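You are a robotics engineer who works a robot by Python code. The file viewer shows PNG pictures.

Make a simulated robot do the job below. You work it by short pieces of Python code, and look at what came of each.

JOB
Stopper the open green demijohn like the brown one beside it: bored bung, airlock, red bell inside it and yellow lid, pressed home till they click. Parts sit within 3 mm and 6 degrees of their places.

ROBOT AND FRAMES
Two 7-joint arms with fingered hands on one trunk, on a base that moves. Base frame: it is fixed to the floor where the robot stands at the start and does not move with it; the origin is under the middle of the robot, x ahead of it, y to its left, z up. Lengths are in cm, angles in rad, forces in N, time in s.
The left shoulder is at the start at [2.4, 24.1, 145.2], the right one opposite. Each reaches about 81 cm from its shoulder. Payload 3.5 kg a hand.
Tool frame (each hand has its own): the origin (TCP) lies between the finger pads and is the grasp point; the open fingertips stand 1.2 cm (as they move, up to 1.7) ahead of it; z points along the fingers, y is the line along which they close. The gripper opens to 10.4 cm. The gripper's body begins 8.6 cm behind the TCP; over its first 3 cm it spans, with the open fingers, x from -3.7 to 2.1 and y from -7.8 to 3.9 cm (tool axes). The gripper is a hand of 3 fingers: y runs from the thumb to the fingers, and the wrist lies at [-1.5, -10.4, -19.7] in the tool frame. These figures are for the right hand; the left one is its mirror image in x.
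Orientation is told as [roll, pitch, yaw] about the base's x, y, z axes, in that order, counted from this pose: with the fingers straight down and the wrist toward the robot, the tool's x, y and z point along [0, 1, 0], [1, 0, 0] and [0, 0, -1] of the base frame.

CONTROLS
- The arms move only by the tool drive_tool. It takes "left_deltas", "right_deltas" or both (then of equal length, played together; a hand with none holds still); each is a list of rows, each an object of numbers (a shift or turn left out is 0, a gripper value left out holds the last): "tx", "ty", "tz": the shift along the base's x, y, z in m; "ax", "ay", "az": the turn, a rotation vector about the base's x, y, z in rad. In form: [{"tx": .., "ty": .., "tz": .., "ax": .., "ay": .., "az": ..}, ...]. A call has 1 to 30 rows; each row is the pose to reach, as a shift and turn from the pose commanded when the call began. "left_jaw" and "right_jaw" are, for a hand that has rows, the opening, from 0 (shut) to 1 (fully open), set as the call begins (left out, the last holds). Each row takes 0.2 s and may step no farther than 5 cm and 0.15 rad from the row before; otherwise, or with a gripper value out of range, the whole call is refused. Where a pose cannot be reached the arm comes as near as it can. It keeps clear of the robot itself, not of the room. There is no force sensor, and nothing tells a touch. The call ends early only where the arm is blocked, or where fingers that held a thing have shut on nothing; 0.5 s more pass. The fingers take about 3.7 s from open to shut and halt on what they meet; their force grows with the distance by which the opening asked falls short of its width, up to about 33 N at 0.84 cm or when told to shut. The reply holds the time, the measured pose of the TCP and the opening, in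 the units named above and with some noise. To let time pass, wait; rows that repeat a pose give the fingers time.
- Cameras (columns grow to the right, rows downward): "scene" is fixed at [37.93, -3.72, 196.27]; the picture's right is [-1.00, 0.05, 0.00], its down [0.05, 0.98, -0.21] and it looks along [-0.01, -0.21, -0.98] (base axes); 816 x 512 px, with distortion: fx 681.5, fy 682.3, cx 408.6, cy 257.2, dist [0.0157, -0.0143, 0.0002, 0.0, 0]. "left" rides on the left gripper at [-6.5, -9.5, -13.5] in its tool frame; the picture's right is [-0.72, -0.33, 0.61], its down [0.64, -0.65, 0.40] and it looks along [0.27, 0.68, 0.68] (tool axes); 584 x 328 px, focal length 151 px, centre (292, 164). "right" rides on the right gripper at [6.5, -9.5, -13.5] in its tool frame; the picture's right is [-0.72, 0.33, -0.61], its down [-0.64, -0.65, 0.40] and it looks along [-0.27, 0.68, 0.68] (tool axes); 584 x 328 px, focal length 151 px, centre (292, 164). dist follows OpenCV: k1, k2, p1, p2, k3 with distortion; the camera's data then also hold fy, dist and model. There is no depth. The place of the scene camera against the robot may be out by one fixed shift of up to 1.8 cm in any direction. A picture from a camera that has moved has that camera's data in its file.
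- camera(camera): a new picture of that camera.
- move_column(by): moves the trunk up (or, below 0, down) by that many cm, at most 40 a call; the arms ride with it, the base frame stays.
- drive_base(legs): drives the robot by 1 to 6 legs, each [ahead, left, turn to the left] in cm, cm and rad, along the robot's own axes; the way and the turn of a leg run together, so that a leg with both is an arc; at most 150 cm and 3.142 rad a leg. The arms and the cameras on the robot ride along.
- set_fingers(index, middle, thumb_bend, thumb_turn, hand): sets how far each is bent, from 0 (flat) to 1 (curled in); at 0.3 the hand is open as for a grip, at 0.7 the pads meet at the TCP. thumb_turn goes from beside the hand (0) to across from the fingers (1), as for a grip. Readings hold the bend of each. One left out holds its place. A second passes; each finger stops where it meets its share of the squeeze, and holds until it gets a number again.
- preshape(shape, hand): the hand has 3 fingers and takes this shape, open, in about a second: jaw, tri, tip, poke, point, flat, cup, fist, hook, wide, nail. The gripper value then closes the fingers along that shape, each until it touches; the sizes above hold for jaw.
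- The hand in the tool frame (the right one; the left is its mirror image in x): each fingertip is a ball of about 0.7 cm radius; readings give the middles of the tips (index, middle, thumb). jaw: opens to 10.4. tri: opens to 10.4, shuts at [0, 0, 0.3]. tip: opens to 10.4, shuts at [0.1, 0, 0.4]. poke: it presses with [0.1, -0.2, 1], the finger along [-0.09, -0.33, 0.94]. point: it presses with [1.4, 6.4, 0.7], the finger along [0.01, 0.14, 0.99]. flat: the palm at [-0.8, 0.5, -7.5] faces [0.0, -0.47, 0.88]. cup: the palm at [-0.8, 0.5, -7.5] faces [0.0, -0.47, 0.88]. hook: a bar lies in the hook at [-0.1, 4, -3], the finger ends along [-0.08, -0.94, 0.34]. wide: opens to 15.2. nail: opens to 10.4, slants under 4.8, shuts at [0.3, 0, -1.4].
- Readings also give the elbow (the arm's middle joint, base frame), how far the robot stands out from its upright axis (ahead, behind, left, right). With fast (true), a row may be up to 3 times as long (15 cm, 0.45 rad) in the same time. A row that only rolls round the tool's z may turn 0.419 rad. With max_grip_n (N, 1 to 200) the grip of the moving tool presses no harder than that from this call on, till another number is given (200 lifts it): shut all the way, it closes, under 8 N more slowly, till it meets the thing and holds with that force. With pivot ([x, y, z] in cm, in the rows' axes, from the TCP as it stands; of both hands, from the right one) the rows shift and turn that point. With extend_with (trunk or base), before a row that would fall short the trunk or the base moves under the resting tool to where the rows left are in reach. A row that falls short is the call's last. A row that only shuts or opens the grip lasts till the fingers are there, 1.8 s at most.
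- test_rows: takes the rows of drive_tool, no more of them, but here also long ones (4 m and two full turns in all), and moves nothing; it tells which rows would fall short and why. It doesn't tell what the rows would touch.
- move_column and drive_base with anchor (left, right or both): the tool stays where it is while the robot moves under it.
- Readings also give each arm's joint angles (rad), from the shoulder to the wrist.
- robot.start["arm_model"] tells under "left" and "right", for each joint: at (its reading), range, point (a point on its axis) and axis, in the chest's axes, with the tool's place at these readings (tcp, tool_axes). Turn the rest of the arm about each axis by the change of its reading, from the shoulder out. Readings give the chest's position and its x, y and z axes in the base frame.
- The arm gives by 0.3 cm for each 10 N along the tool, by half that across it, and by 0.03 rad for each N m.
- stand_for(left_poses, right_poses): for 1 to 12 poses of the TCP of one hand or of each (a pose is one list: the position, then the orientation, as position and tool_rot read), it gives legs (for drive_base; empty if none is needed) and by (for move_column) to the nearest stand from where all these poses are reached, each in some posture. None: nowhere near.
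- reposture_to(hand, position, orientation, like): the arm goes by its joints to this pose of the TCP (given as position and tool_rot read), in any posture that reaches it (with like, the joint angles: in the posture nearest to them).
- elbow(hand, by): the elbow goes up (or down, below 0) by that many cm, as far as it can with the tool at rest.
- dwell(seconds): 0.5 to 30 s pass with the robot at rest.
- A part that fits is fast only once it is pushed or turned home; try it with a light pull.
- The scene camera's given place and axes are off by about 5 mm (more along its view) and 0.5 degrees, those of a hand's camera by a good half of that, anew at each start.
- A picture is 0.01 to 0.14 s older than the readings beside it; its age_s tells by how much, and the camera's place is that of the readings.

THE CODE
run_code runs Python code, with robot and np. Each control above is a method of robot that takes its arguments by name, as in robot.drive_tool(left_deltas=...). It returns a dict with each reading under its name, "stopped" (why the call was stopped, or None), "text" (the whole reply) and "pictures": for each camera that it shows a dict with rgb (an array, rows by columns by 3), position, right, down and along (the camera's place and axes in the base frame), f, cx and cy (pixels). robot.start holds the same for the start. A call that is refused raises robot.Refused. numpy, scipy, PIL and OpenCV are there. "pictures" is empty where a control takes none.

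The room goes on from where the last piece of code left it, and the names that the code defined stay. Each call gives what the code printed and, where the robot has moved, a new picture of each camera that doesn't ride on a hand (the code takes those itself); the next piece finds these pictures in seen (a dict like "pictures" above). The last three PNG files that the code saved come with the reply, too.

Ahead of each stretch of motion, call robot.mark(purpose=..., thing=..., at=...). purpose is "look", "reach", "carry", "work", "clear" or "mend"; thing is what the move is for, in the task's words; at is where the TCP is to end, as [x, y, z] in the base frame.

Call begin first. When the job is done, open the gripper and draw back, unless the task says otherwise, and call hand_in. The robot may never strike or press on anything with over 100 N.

Request:
begin()

```text
The code runs in /workdir/runs/start0.
t: 0.0
left_position: [28.1, -3.6, 97.61]
left_tool_rot: [-0.001, 0.001, 0.001]
left_opening: 10.39
left_shape: jaw
left_bend: [0.3, 0.3, 0.3, 0.97]
left_fingertips: [[-0.58, 5.79, 0.24], [1.05, 5.97, 0.4], [0.05, -5.91, 0.29]]
left_joint angles: [0.066, 0.047, -1.108, 1.772, -0.506, -1.457, 1.1]
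left_elbow: [5.09, 23.23, 115.08]
right_position: [27.49, -36.3, 91.53]
right_tool_rot: [0.0, 0.001, 0.003]
right_opening: 10.37
right_shape: jaw
right_bend: [0.3, 0.3, 0.3, 0.97]
right_fingertips: [[0.59, 5.73, 0.33], [-1.12, 5.91, 0.48], [-0.06, -5.93, 0.14]]
right_joint angles: [-0.548, 0.567, 0.009, 1.855, 0.349, -0.627, 0.246]
right_elbow: [-8.58, -40.2, 122.29]
trunk travel left (down, up): [-54.7, 20.7]
robot x, y, heading: [-0.35, 0.04, -0.001]
stands out: [35.7, 24.0, 30.6, 47.0]
chest position: [0.53, -0.04, 145.3]
chest axes: [[0.9999, 0.0, -0.0125], [0.0, 1.0, 0.0], [0.0125, 0.0, 0.9999]]
at 0 s; pictures: scene
```

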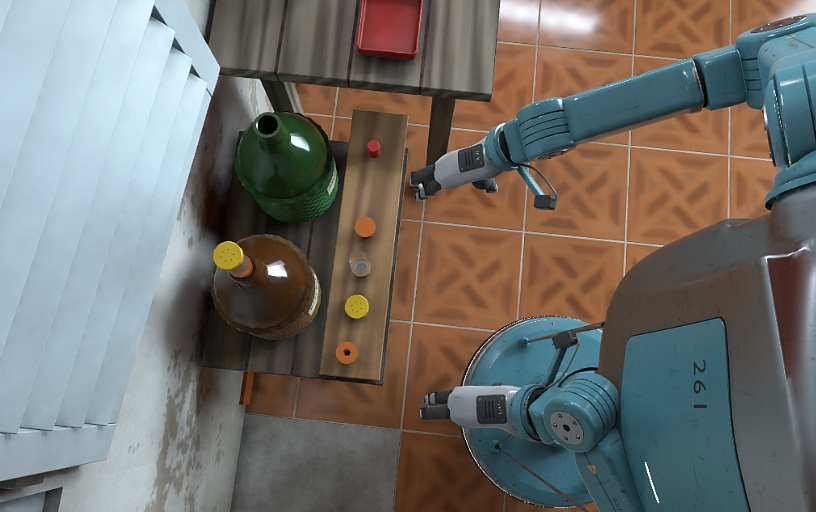

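```python
from PIL import Image
import cv2, json
print({k:(v if k not in('pictures','text') else None) for k,v in robot.start.items()})
P={}
for c in ['scene','left','right']:
    r=robot.camera(camera=c)
    p=r['pictures'][c]; P[c]=p
    print(c,{k:v for k,v in p.items() if k!='rgb'})
im=Image.fromarray(P['scene']['rgb']).crop((190,90,450,400)).resize((1040,1240),Image.LANCZOS); im.save('a.png')
Image.fromarray(P['left']['rgb']).resize((1168,656),Image.LANCZOS).save('b.png')
Image.fromarray(P['right']['rgb']).resize((1168,656),Image.LANCZOS).save('c.png')
```

```text
{'stopped': None, 'text': None, 't': 0.0, 'left_position': [28.1, -3.6, 97.61], 'left_tool_rot': [-0.001, 0.001, 0.001], 'left_opening': 10.39, 'left_shape': 'jaw', 'left_bend': [0.3, 0.3, 0.3, 0.97], 'left_fingertips': [[-0.58, 5.79, 0.24], [1.05, 5.97, 0.4], [0.05, -5.91, 0.29]], 'left_joint angles': [0.066, 0.047, -1.108, 1.772, -0.506, -1.457, 1.1], 'left_elbow': [5.09, 23.23, 115.08], 'right_position': [27.49, -36.3, 91.53], 'right_tool_rot': [0.0, 0.001, 0.003], 'right_opening': 10.37, 'right_shape': 'jaw', 'right_bend': [0.3, 0.3, 0.3, 0.97], 'right_fingertips': [[0.59, 5.73, 0.33], [-1.12, 5.91, 0.48], [-0.06, -5.93, 0.14]], 'right_joint angles': [-0.548, 0.567, 0.009, 1.855, 0.349, -0.627, 0.246], 'right_elbow': [-8.58, -40.2, 122.29], 'trunk travel left (down, up)': [-54.7, 20.7], 'robot x, y, heading': [-0.35, 0.04, -0.001], 'stands out': [35.7, 24.0, 30.6, 47.0], 'chest position': [0.53, -0.04, 145.3], 'chest axes': [[0.9999, 0.0, -0.0125], [0.0, 1.0, 0.0], [0.0125, 0.0, 0.9999]], 'pictures': None, 'arm_model': {'left': {'at': [0.06702, 0.0473, -1.10881, 1.77133, -0.5058, -1.45752, 1.10026], 'range': [[-1.15192, 2.96706], [-0.40143, 2.56563], [-2.56563, 2.56563], [0.03491, 2.51327], [-2.86234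, 2.86234], [-2.00713, 2.00713], [-3.00197, 3.00197]], 'point': [[2.0, 17.35, 0.0], [2.0, 24.05, 0.0], [2.6, 24.48, -9.02], [5.3, 22.91, -30.09], [9.54, 14.64, -31.25], [17.59, -2.13, -27.72], [20.95, -2.13, -32.07]], 'axis': [[0.0, -1.0, 0.0], [0.9978, 0.0, 0.0669], [-0.0669, -0.0473, 0.9966], [-0.8918, -0.4452, -0.0809], [-0.4253, 0.8857, -0.1863], [-0.7052, -0.4533, -0.5452], [-0.6118, 0.0002, 0.791]], 'slides': [False, False, False, False, False, False, False], 'tcp': [28.28, -3.64, -47.31], 'tool_axes': [[0.0001, 1.0, -0.0001], [0.9999, -0.0001, 0.0125], [0.0125, -0.0001, -0.9999]]}, 'right': {'at': [-0.54734, 0.56741, 0.0096, 1.85581, 0.34994, -0.6271, 0.24539], 'range': [[-1.15192, 2.96706], [-0.40143, 2.56563], [-2.56563, 2.56563], [0.03491, 2.51327], [-2.86234, 2.86234], [-2.00713, 2.00713], [-3.00197, 3.00197]], 'point': [[2.0, -17.35, 0.0], [2.0, -24.05, 0.0], [-1.97, -28.91, -6.52], [-8.78, -40.28, -23.2], [-0.87, -40.49, -28.21], [17.02, -37.78, -33.76], [20.39, -37.78, -38.11]], 'axis': [[0.0, -1.0, 0.0], [-0.8539, 0.0, 0.5205], [-0.4389, -0.5374, -0.7201], [0.2715, -0.8433, 0.4638], [0.9454, 0.1433, -0.2928], [0.1932, -0.9698, 0.1491], [0.6114, 0.0002, -0.7913]], 'slides': [False, False, False, False, False, False, False], 'tcp': [27.7, -36.27, -53.35], 'tool_axes': [[-0.001, 1.0, -0.0006], [0.9999, 0.001, 0.0121], [0.0121, -0.0006, -0.9999]]}}}
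scene {'position': array([ 37.93,  -3.72, 196.27]), 'right': array([-0.9987,  0.0513,  0.    ]), 'down': array([ 0.0502,  0.9766, -0.2092]), 'along': array([-0.0107, -0.2089, -0.9779]), 'f': 681.5, 'cx': 408.6, 'cy': 257.2, 'fy': 682.3, 'dist': array([ 0.0157, -0.0143,  0.0002,  0.    ,  0.    ]), 'model': 'radial', 'age_s': 0.044}
left {'position': array([ 18.8 , -10.11, 110.93]), 'right': array([-0.3271, -0.7186, -0.6138]), 'down': array([-0.6528,  0.6414, -0.4031]), 'along': array([ 0.6832,  0.2688, -0.6789]), 'f': 150.8, 'cx': 292.0, 'cy': 164.0, 'age_s': 0.038}
right {'position': array([ 17.77, -29.97, 105.05]), 'right': array([ 0.326 , -0.7188,  0.614 ]), 'down': array([-0.6537, -0.6406, -0.4028]), 'along': array([ 0.6829, -0.2701, -0.6787]), 'f': 150.8, 'cx': 292.0, 'cy': 164.0, 'age_s': 0.034}
at 0 s; pictures: a.png, b.png, c.png
```

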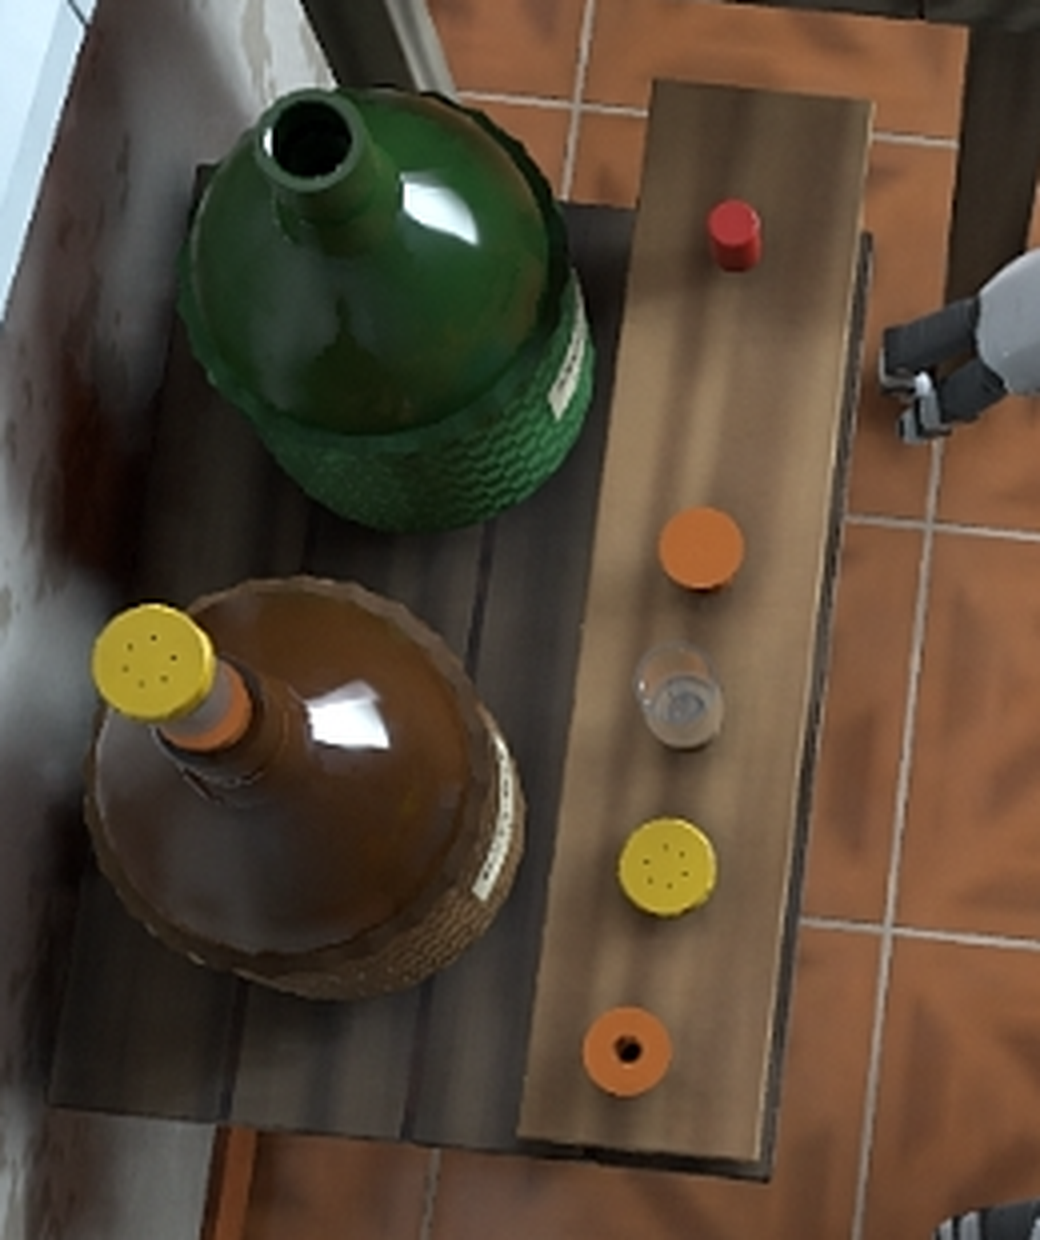

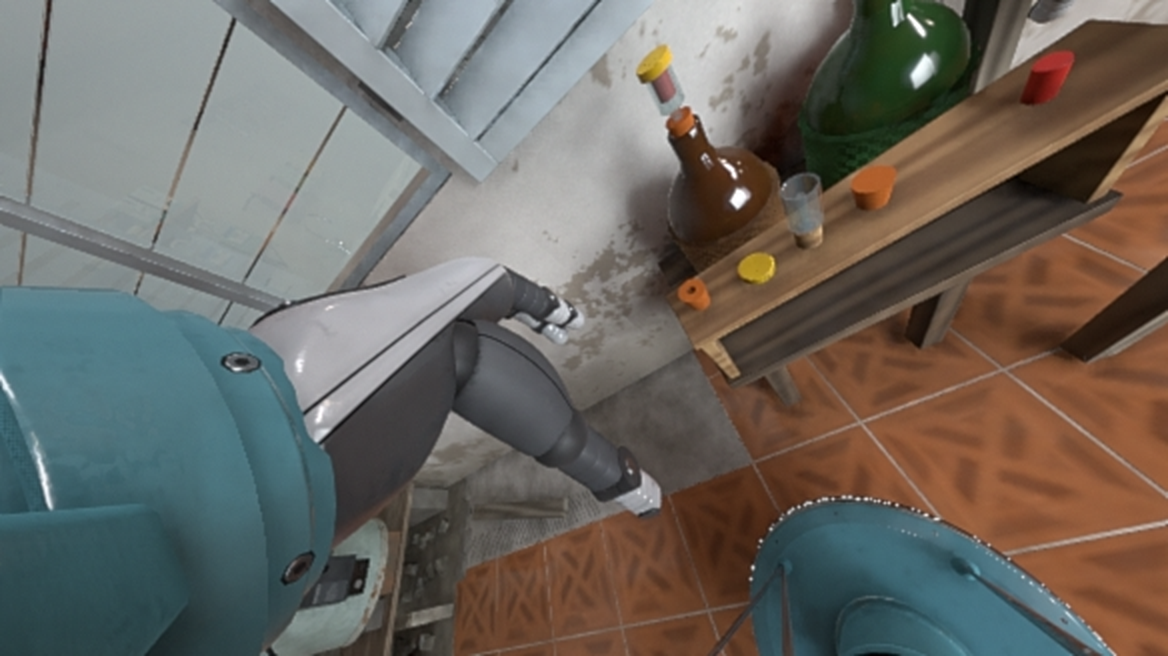

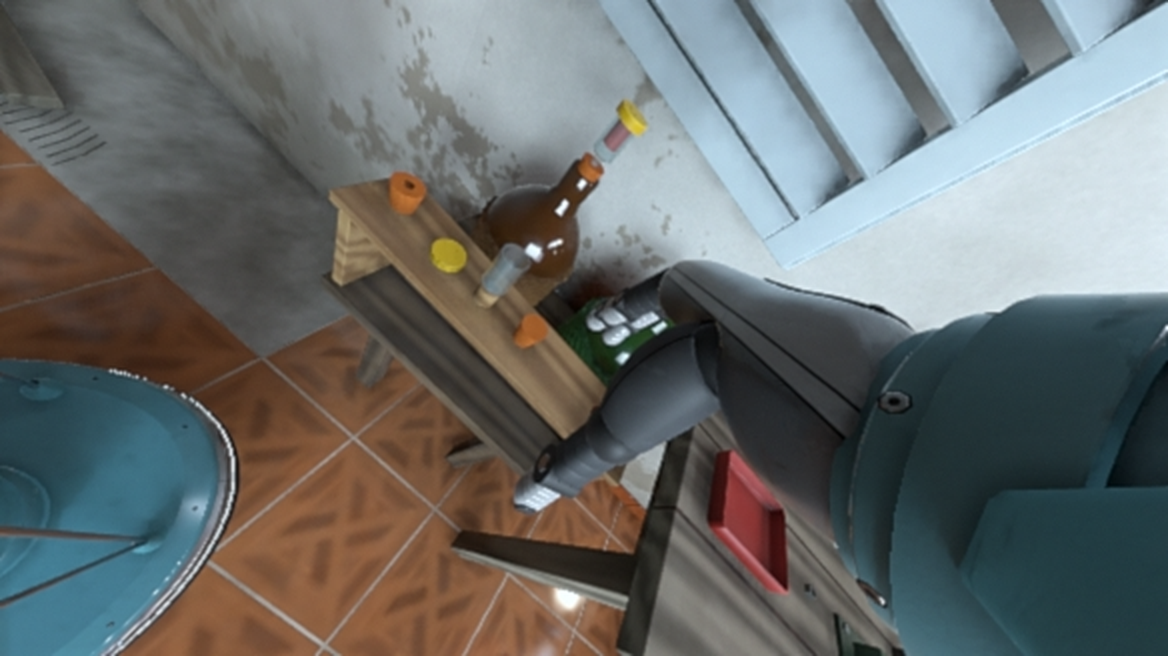

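```python
def snap(c,n=6):
    acc=0;ps=[]
    for i in range(n):
        p=robot.camera(camera=c)['pictures'][c]; acc=acc+p['rgb'].astype(float); ps.append(p)
    q=dict(p); q['rgb']=(acc/n).round().astype(np.uint8)
    for k in ['position','right','down','along']:
        q[k]=np.mean([x[k] for x in ps],0)
    return q
from PIL import ImageDraw
def zoom(p,box,s,name,pts=None,grid=10,gamma=1):
    im=Image.fromarray(p['rgb']).crop(box).resize(((box[2]-box[0])*s,(box[3]-box[1])*s),Image.BICUBIC)
    if gamma!=1: im=Image.fromarray((255*(np.array(im)/255.)**gamma).astype(np.uint8))
    d=ImageDraw.Draw(im)
    if grid:
        for x in range((box[0]//grid+1)*grid,box[2],grid):
            X=(x-box[0]+.5)*s; d.line([X,0,X,8],fill='white'); d.text((X+2,8),str(x),fill='white')
        for y in range((box[1]//grid+1)*grid,box[3],grid):
            Y=(y-box[1]+.5)*s; d.line([0,Y,8,Y],fill='white'); d.text((10,Y-5),str(y),fill='white')
    if pts is not None:
        for q in pts:
            X=(q[0]-box[0]+.5)*s;Y=(q[1]-box[1]+.5)*s
            d.ellipse([X-1,Y-1,X+1,Y+1],fill=(0,255,255))
    im.save(name)
def proj(p,X):
    X=np.atleast_2d(np.array(X,float))-p['position']
    z=X@p['along'];x=X@p['right']/z;y=X@p['down']/z
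    if 'dist' in p:
        k1,k2,p1,p2,k3=p['dist'];r2=x*x+y*y;g=1+k1*r2+k2*r2*r2+k3*r2**3
        x,y=x*g+2*p1*x*y+p2*(r2+2*x*x),y*g+p1*(r2+2*y*y)+2*p2*x*y
    return np.stack([p['cx']+p['f']*x,p['cy']+p.get('fy',p['f'])*y],1)
def ray(p,u,v):
    x=(u-p['cx'])/p['f'];y=(v-p['cy'])/p.get('fy',p['f'])
    if 'dist' in p:
        K=np.array([[p['f'],0,p['cx']],[0,p['fy'],p['cy']],[0,0,1]])
        x,y=cv2.undistortPoints(np.array([[[u,v]]],float),K,np.array(p['dist']))[0,0]
    d=p['along']+x*p['right']+y*p['down'];return d/np.linalg.norm(d)
def tri(obs):
    A=0;b=0
    for p,u,v in obs:
        d=ray(p,u,v);M=np.eye(3)-np.outer(d,d);A=A+M;b=b+M@p['position']
    X=np.linalg.solve(A,b)
    return X,[ (proj(p,X)[0]-[u,v]).round(1) for p,u,v in obs]
def atz(p,u,v,z):
    d=ray(p,u,v);return p['position']+d*(z-p['position'][2])/d[2]
S0=snap('scene',10);L0=snap('left',10);R0=snap('right',10)
for q in (S0,L0,R0): print(q['position'],q['along'])
zoom(L0,(310,10,460,170),7,'a.png')
zoom(R0,(180,40,340,190),7,'b.png')
zoom(S0,(320,205,400,375),7,'c.png')
```

```text
[ 37.93  -3.72 196.27] [-0.0107 -0.2089 -0.9779]
[ 18.8  -10.11 110.93] [ 0.6832  0.2688 -0.6789]
[ 17.77 -29.97 105.05] [ 0.6829 -0.2701 -0.6787]
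at 0 s; pictures: a.png, b.png, c.png
```

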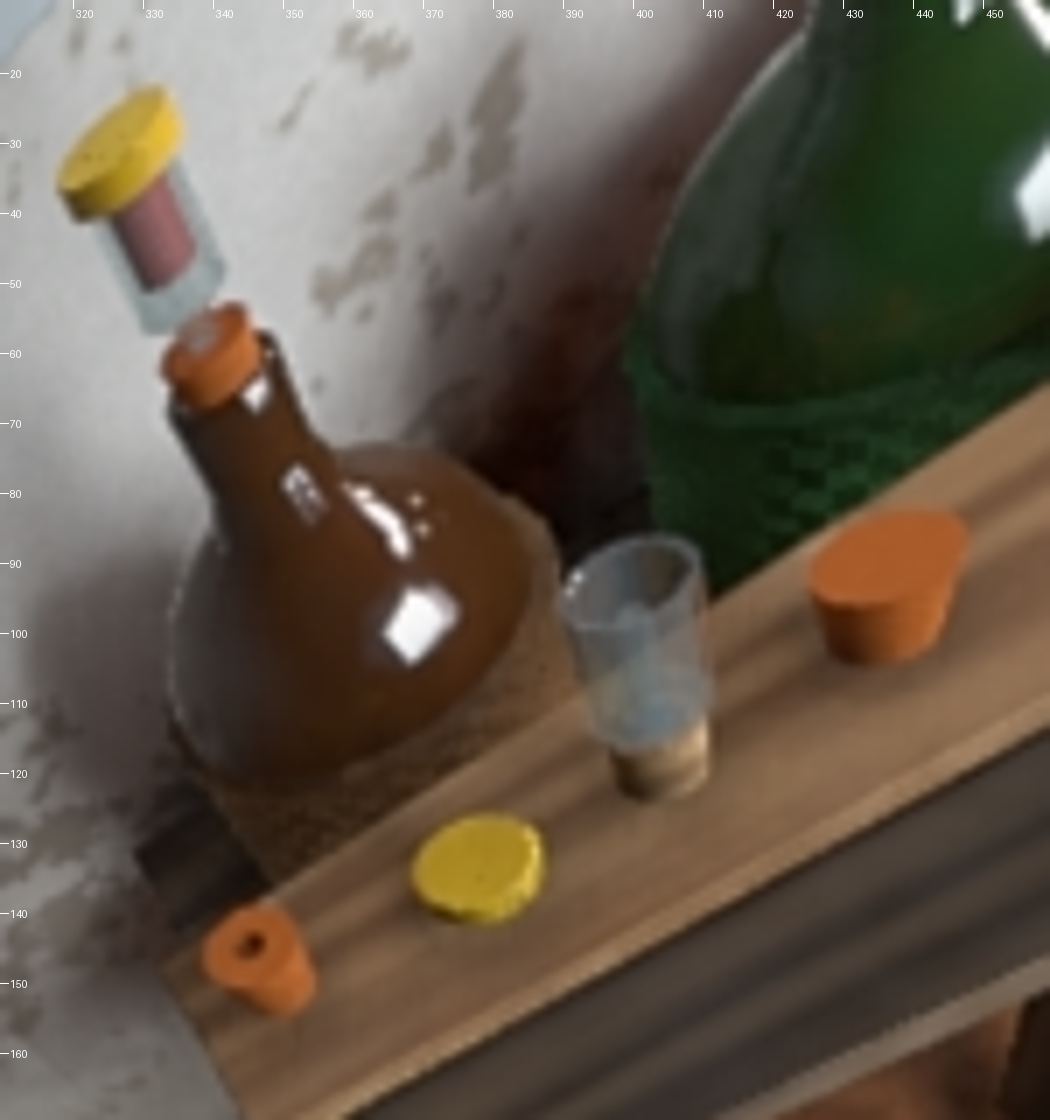

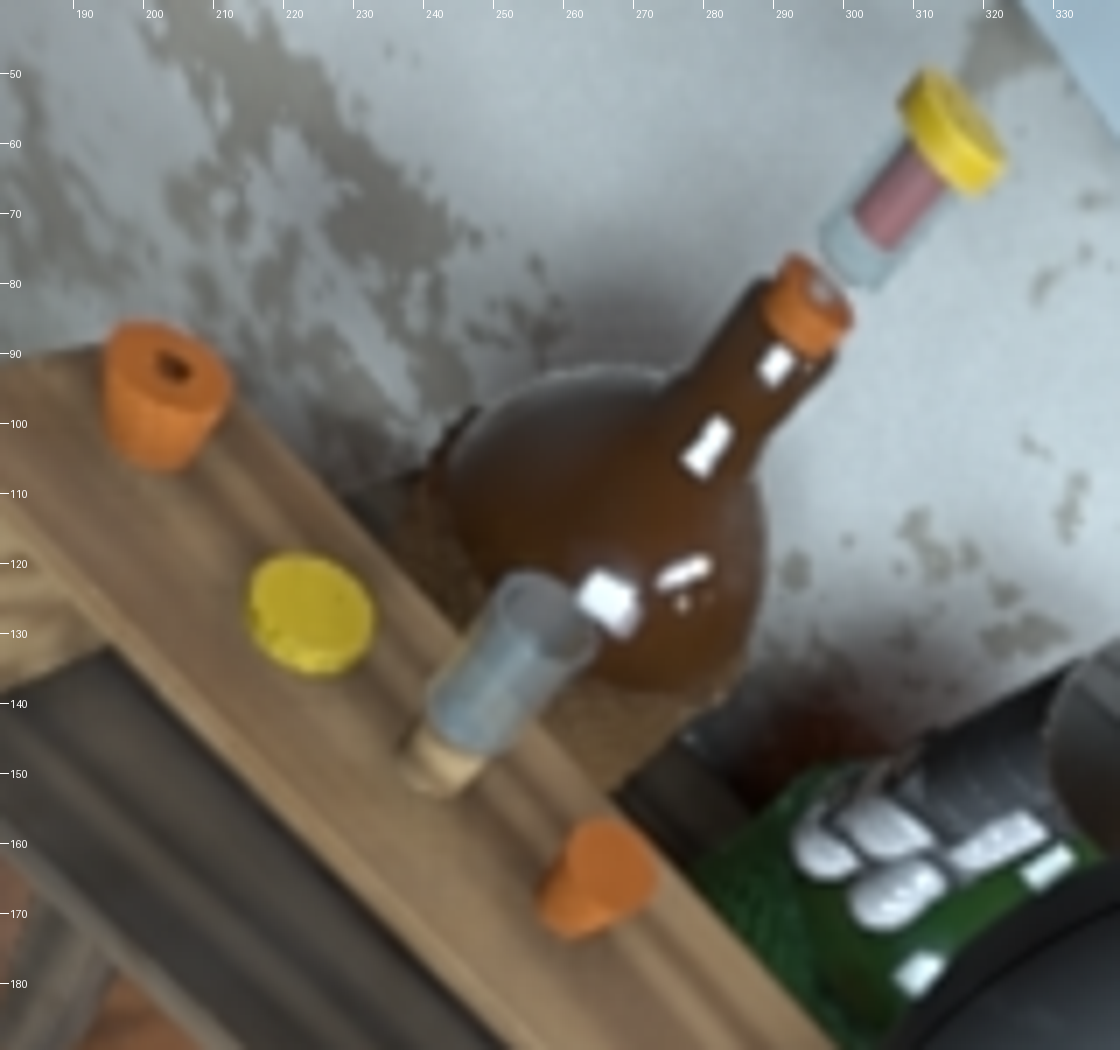

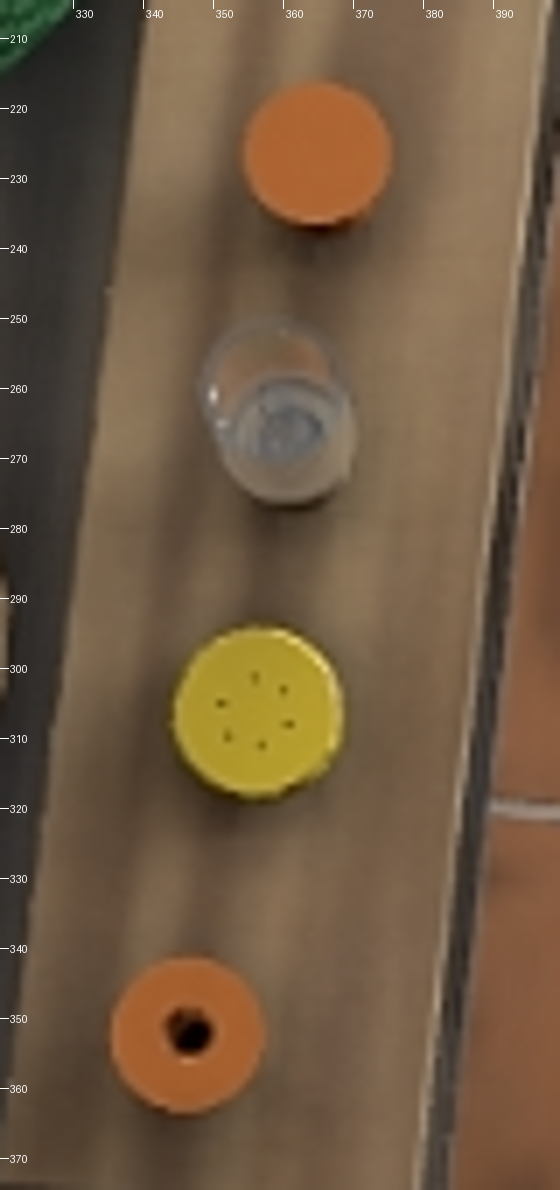

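```python
def z2p(box,s,X,Y): return (box[0]+X/s-.5, box[1]+Y/s-.5)
bl=(310,10);br=(180,40);bs=(320,205)
obs={
'bung':[(L0,*z2p(bl,7,252,943)),(R0,*z2p(br,7,172,368)),(S0,*z2p(bs,7,187,1034))],
'lid':[(L0,*z2p(bl,7,474,862)),(R0,*z2p(br,7,316,607)),(S0,*z2p(bs,7,256,711))],
'solid':[(L0,*z2p(bl,7,888,557)),(R0,*z2p(br,7,611,862)),(S0,*z2p(bs,7,317,153))],
'airtop':[(L0,*z2p(bl,7,632,582)),(R0,*z2p(br,7,547,615)),(S0,*z2p(bs,7,268,387))],
'brownlid':[(L0,*z2p(bl,7,112,138)),(R0,*z2p(br,7,962,120)),(S0,227.3,255)],
}
for k,o in obs.items():
    print(k,tri(o),tri(o[:2])[0])
zoom(L0,(400,0,584,110),6,'a.png')
zoom(S0,(200,95,400,205),6,'b.png')
zoom(S0,(200,225,330,345),7,'c.png')
```

```text
bung (array([ 48.38637424, -13.08324622,  72.97982681]), [array([-0.9,  0. ]), array([1.5, 1. ]), array([1.5, 0.8])]) [ 47.46068891 -13.1962444   73.88477603]
lid (array([ 46.53471909, -21.68068344,  70.12536722]), [array([-1.1, -0.1]), array([1.2, 0.9]), array([1.5, 1. ])]) [ 45.62077252 -21.55327423  71.14980726]
solid (array([ 44.18133249, -36.37474735,  72.56733018]), [array([-2.7,  0.4]), array([0.9, 1.1]), array([1.6, 0.4])]) [ 42.91283067 -35.67742368  74.07521633]
airtop (array([ 45.24143771, -28.62960074,  79.16292497]), [array([-2.7,  0.3]), array([1.2, 1.5]), array([1.9, 0.5])]) [ 43.93179866 -28.26059855  80.35568779]
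brownlid (array([ 64.51612141, -27.53195632,  93.6649981 ]), [array([-1.3,  0.6]), array([0.2, 0.9]), array([ 0.9, -0.8])]) [ 63.30196848 -27.41583433  94.01201618]
at 0 s; pictures: a.png, b.png, c.png
```

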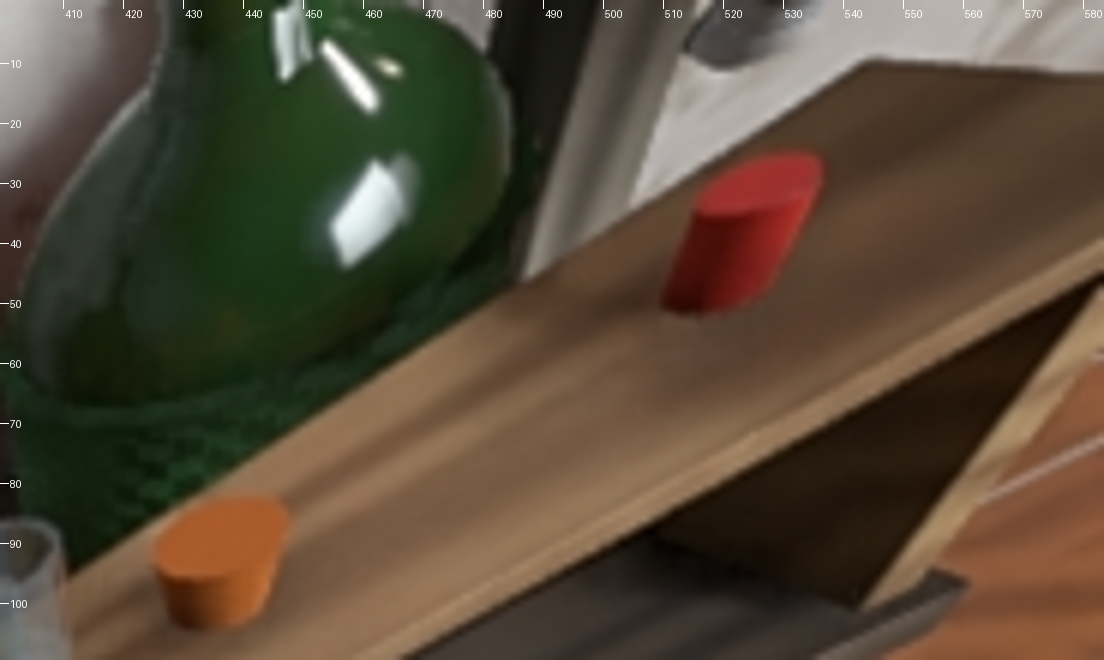

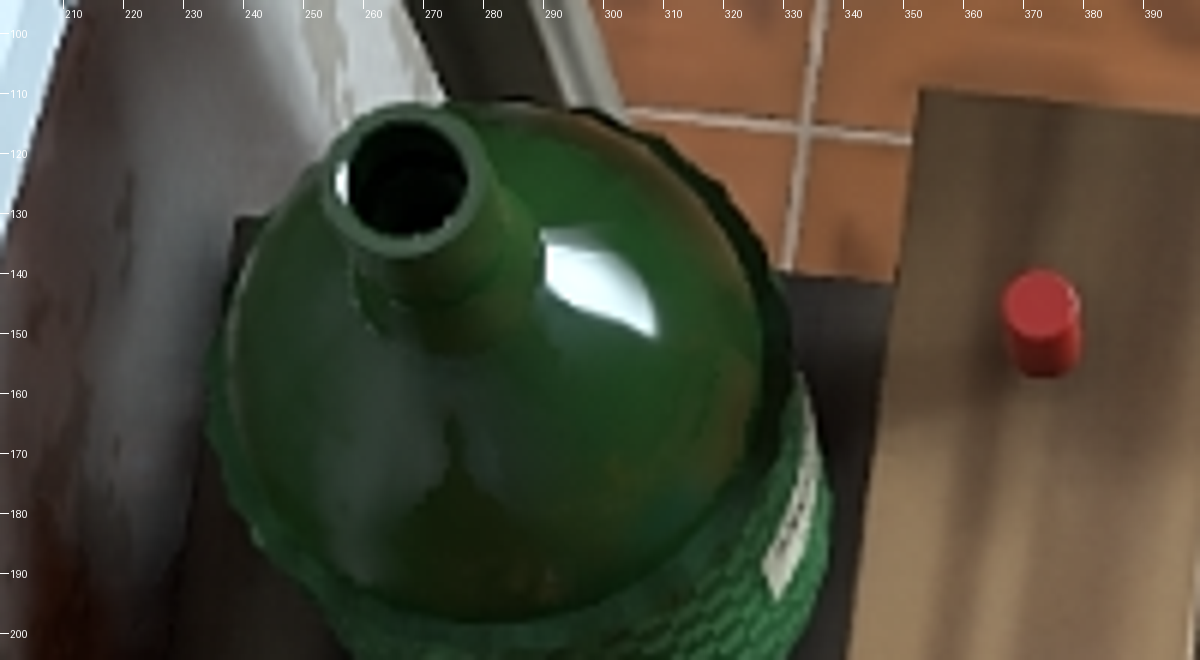

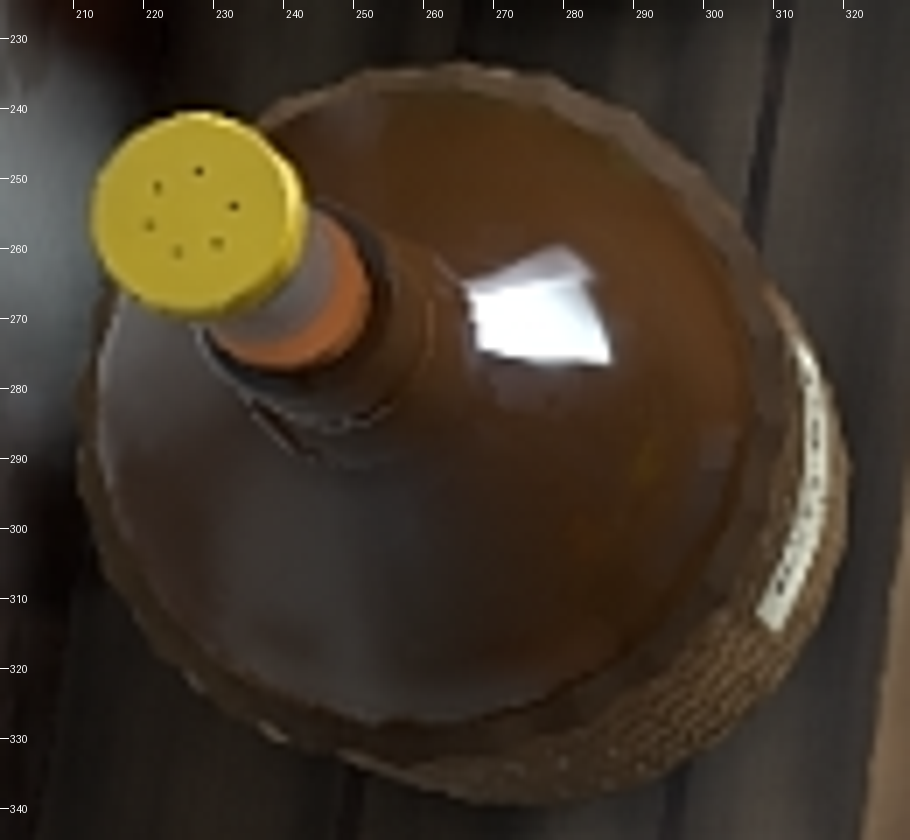

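```python
print('brown bung top',tri([(L0,*z2p(bl,7,205,338)),(R0,*z2p(br,7,817,290))]))
print('bell top',tri([(L0,*z2p((400,0),6,759,184)),(S0,*z2p((200,95),6,1040,303))]))
for z in (80,83,86): print('neck',atz(S0,*z2p((200,95),6,408,179),z))
print('shutter c1',tri([(L0,240.5,91),(S0,106,459)]))
print('shutter c2',tri([(R0,393,134),(S0,220,70)]))
print('shelf corner far-left',tri([(L0,333,148),(S0,319.5,374)]), 'near-left',tri([(R0,165,95),(L0,347,173),(S0,379,379)]))
print('table corner',atz(S0,491,95,75),atz(S0,220,68,75))
print('tray',tri([(R0,361,225),(S0,417,58)]),tri([(R0,366,226),(S0,358,52)]))
print('base edge',atz(S0,462,410,10),atz(S0,462,410,20))
poses=[[48,-13,72,0,0,0],[46,-21.5,70.5,0,0,0],[44.5,-28.5,78,0,0,0],[42,-52,72,0,0,0],[60,-50,83,0,0,0],[60,-50,102,0,0,0]]
r=robot.stand_for(right_poses=poses);print(r['text'])
poses2=[p[:5]+[-0.3] for p in poses]
r=robot.stand_for(right_poses=poses2);print(r['text'])
```

```text
brown bung top (array([ 62.84418091, -27.27793612,  86.19470885]), [array([-0. , -0.1]), array([-0.1,  0. ])])
bell top (array([ 42.04774549, -52.93969275,  72.11690747]), [array([-3.3,  1.3]), array([ 1.4, -1.3])])
neck [ 61.01548172 -54.52210945  80.        ]
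neck [ 60.41982983 -53.21131278  83.        ]
neck [ 59.82417794 -51.90051611  86.        ]
shutter c1 (array([81.19805434,  1.53343643, 95.51735586]), [array([-0.3,  0.4]), array([-0.2, -1.4])])
shutter c2 (array([ 64.96783913, -57.72352979,  96.29967066]), [array([-2.1, -1.5]), array([ 1.7, -4.3])])
shelf corner far-left (array([54.15188191, -9.84059205, 68.14921334]), [array([ 0.1, -0. ]), array([-0. ,  0.1])]) near-left (array([42.8013838 , -8.06689925, 69.20578319]), [array([1.3, 1.2]), array([-0.7, -0.8]), array([1.9, 1.4])])
table corner [ 19.2130263  -60.50788652  75.        ] [ 71.04852664 -68.75513721  75.        ]
tray (array([ 35.05689115, -60.10986188,  87.3889943 ]), [array([ 8.7, 10.4]), array([-8.5, 11.9])]) (array([ 43.43540685, -68.13350733,  81.05923984]), [array([-2. , -2.8]), array([ 3. , -3.6])])
base edge [23.81465216 -1.24587616 10.        ] [24.57244181 -1.37870076 20.        ]
legs: [[7.5, 0.0, 0.0]]
by: -30.0
legs: [[7.5, -7.5, 0.0]]
by: -20.0
at 0 s; pictures: scene
```

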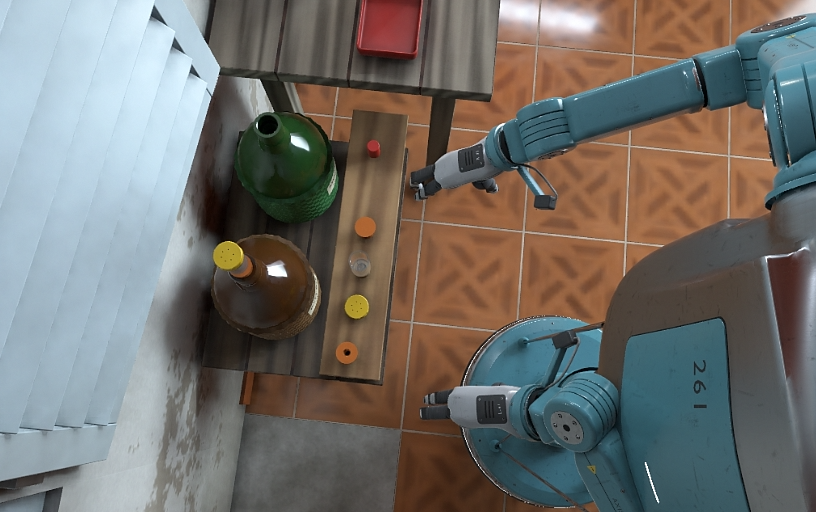

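```python
zoom(S0,(90,0,300,200),5,'a.png',grid=20)
zoom(R0,(290,0,584,160),4,'b.png',grid=20)
zoom(L0,(90,0,340,130),4,'c.png',grid=20)
```

```text
at 0 s; pictures: a.png, b.png, c.png
```

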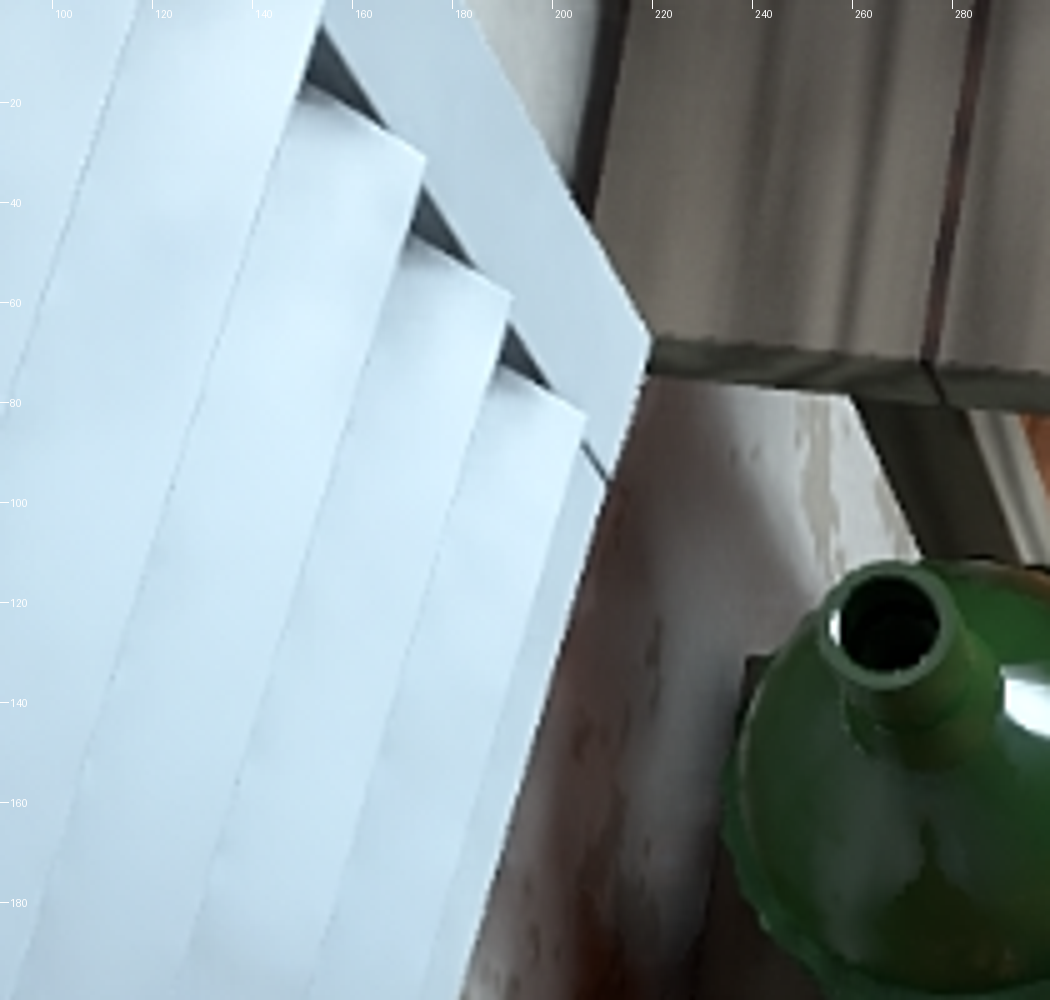

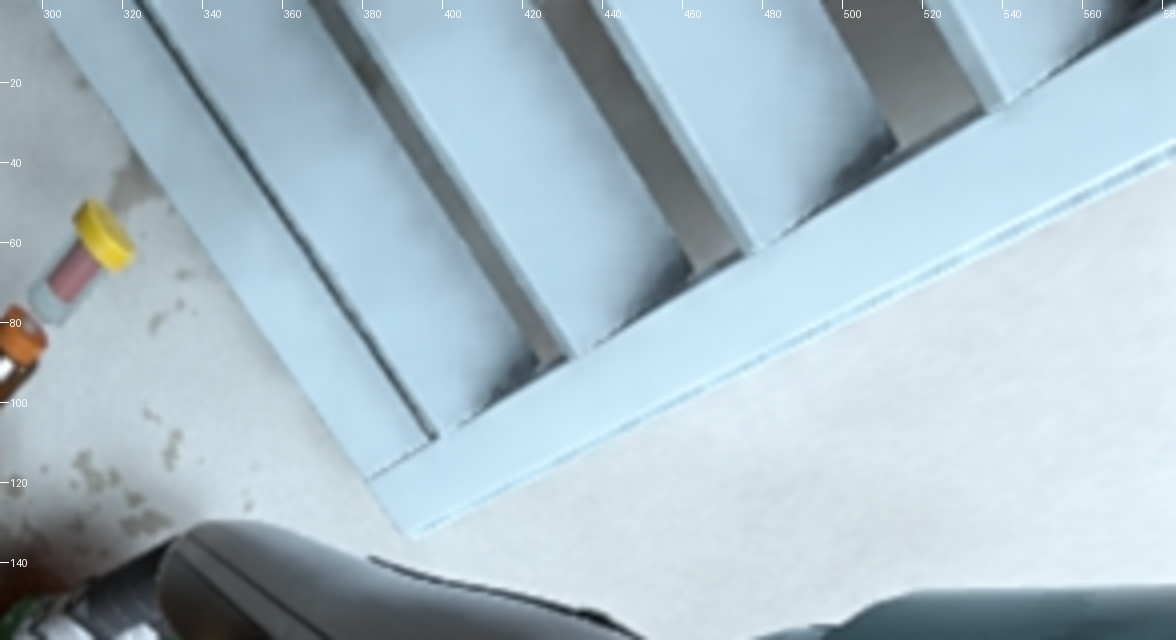

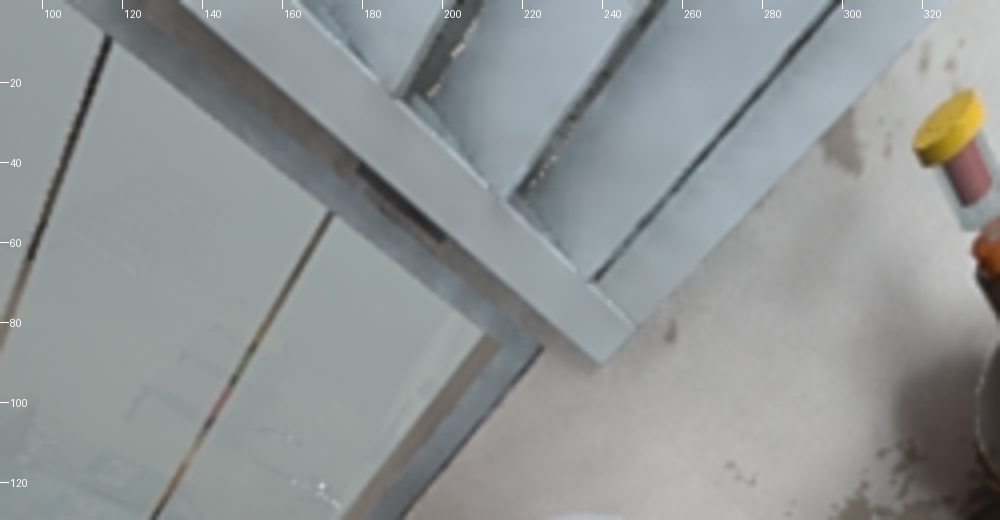

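```python
from scipy.optimize import least_squares
from scipy.spatial.transform import Rotation as Rot
S0['cam']='scene';L0['cam']='left';R0['cam']='right'
CAL={'scene':np.zeros(6),'left':np.zeros(6),'right':np.zeros(6)}
def cor(p,c=None):
    c=CAL[p['cam']] if c is None else c
    M=np.stack([p['right'],p['down'],p['along']],1)
    U,_,Vt=np.linalg.svd(M);M=U@Vt
    q=dict(p);q['position']=p['position']+M@c[:3]
    M2=M@Rot.from_rotvec(c[3:]).as_matrix()
    q['right'],q['down'],q['along']=M2.T;q['cx']=p['cx']-.5;q['cy']=p['cy']-.5
    return q
SIG={'scene':np.array([1.1,1.1,1.3,.009,.009,.009]),'left':np.array([.3,.3,.4,.005,.005,.005]),'right':np.array([.3,.3,.4,.005,.005,.005])}
obs['brownlid'][2]=(S0,*z2p((200,225),7,192,211))
obs['bbung']=[(L0,*z2p(bl,7,205,338)),(R0,*z2p(br,7,817,290))]
obs['bell']=[(L0,*z2p((400,0),6,759,184)),(S0,*z2p((200,95),6,1040,303))]
obs['sh2']=[(R0,*z2p((290,0),4,411,537)),(S0,*z2p((90,0),5,655,340))]
obs['sh2b']=[(R0,*z2p((290,0),4,369,479)),(S0,*z2p((90,0),5,610,484))]
obs['sh1']=[(L0,*z2p((90,0),4,600,365)),(S0,106,459)]
def ba(obs):
    ks=list(obs);X0=[tri(obs[k])[0] for k in ks];cs=list(CAL)
    def f(x):
        C={c:x[6*i:6*i+6] for i,c in enumerate(cs)};r=[C[c]/SIG[c] for c in cs]
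        for j,k in enumerate(ks):
            for p,u,v in obs[k]: r.append((proj(cor(p,C[p['cam']]),x[18+3*j:21+3*j])[0]-[u,v])/.4)
        return np.concatenate(r)
    s=least_squares(f,np.concatenate([np.zeros(18)]+X0),loss='soft_l1')
    sd=np.sqrt(np.diag(np.linalg.inv(s.jac.T@s.jac)))
    for i,c in enumerate(cs): CAL[c]=s.x[6*i:6*i+6];print(c,CAL[c].round(4))
    for j,k in enumerate(ks): print(k,s.x[18+3*j:21+3*j].round(2),sd[18+3*j:21+3*j].round(2))
    print((s.fun[18:]*.4).round(1))
np.set_printoptions(suppress=True,linewidth=160)
ba(obs)
for z in (82,84,86): print('neck',atz(cor(S0),*z2p((200,95),6,408,179),z))
```

```text
scene [ 1.1181 -0.1939  0.3303 -0.0024 -0.0009  0.0105]
left [-0.1912 -0.0283  0.0272  0.0008  0.0018 -0.0001]
right [ 0.0026  0.1126  0.1245  0.0008 -0.0027 -0.0029]
bung [ 47.7  -13.15  73.35] [0.54 0.31 0.65]
lid [ 45.76 -21.66  70.73] [0.52 0.3  0.69]
solid [ 43.24 -36.03  73.47] [0.49 0.38 0.66]
airtop [ 44.4  -28.47  79.77] [0.49 0.31 0.55]
brownlid [ 63.5  -27.53  93.82] [0.7  0.31 0.4 ]
bbung [ 63.19 -27.41  85.88] [0.81 0.33 0.52]
bell [ 41.01 -51.87  73.39] [0.48 0.56 0.68]
sh2 [ 63.59 -57.39  96.43] [0.71 0.61 0.45]
sh2b [ 65.08 -52.57  96.31] [0.72 0.54 0.41]
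sh1 [80.08  1.35 95.97] [0.91 0.45 0.44]
[-0.   0.3  0.  -0.1 -0.  -0.1  0.1 -0.  -0.1 -0.  -0.1  0.  -0.3 -0.2 -0.   0.3  0.1  0.  -0.7 -0.1  0.1  0.3  0.2 -0.   0.3 -0.   0.1 -0.1 -0.   0.1  0.
  0.1  0.1 -0.   0.2  0.  -0.2  0.2 -0.5 -0.5  0.1 -0.3  0.1  0.1 -0.   0.1 -0.   0.  -0.  -0. ]
neck [ 59.2018045  -53.58729616  82.        ]
neck [ 58.80874843 -52.71586175  84.        ]
neck [ 58.41569235 -51.84442734  86.        ]
at 0 s; pictures: none, as the robot has not moved
```

```python
Y=1.05
poses=[[47.7,-13.2,72,0,0,Y],[45.8,-21.7,70.3,0,0,.6],[44.4,-28.5,78,0,0,Y],[41,-52,72,0,0,Y],[58.8,-52.6,84,0,0,Y],[58.8,-52.6,101,0,0,Y]]
print(robot.stand_for(right_poses=poses)['text'])
def Rtool(rpy): return Rot.from_euler('xyz',rpy).as_matrix()@np.array([[0,1,0],[1,0,0],[0,0,-1.]]).T
for base,dz in [((9,-18),-20),((8,-15),-22),((10,-20),-17),((9,-15),-20)]:
    sh=np.array([2.7+base[0],-24.1+base[1],145.2+dz])
    print(base,dz,[round(np.linalg.norm(np.array(p[:3])+Rtool(p[3:])@[-1.5,-10.4,-19.7]-sh),1) for p in poses])
m=robot.start['arm_model']['right'];pt=np.array(m['point'])
print(np.linalg.norm(pt[3]-pt[1]),np.linalg.norm(pt[5]-pt[3]))
print('table edge',tri([(cor(R0),308,327),(cor(S0),491,95)]))
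print('bench corner',tri([(cor(R0),161,138),(cor(L0),365,191),(cor(S0),383,384)]),tri([(cor(L0),560,96),(cor(S0),408,148)]))
zoom(S0,(400,90,600,230),5,'a.png',grid=20)
zoom(S0,(400,320,640,470),5,'b.png',grid=20)
```

```text
legs: [[15.0, -7.5, 0.0]]
by: -30.0
(9, -18) -20 [np.float64(50.2), np.float64(45.9), np.float64(40.0), np.float64(46.4), np.float64(52.4), np.float64(48.0)]
(8, -15) -22 [np.float64(48.5), np.float64(44.2), np.float64(39.2), np.float64(47.0), np.float64(53.6), np.float64(50.0)]
(10, -20) -17 [np.float64(52.4), np.float64(48.3), np.float64(41.7), np.float64(47.3), np.float64(52.1), np.float64(46.6)]
(9, -15) -20 [np.float64(49.1), np.float64(45.2), np.float64(39.8), np.float64(47.8), np.float64(53.6), np.float64(49.3)]
30.296225837552768 27.98934797382747
table edge (array([ 18.00696252, -59.85078554,  75.06383447]), [array([0.1, 0.9]), array([-0.5,  0.3])])
bench corner (array([42.29871403, -7.88333162, 49.940789  ]), [array([ 0.4, -0.1]), array([-0.2,  0.4]), array([ 0.1, -0.5])]) (array([ 33.84896411, -59.76068359,  50.21196012]), [array([ 0.1, -0. ]), array([-0.,  0.])])
at 0 s; pictures: scene, a.png, b.png
```

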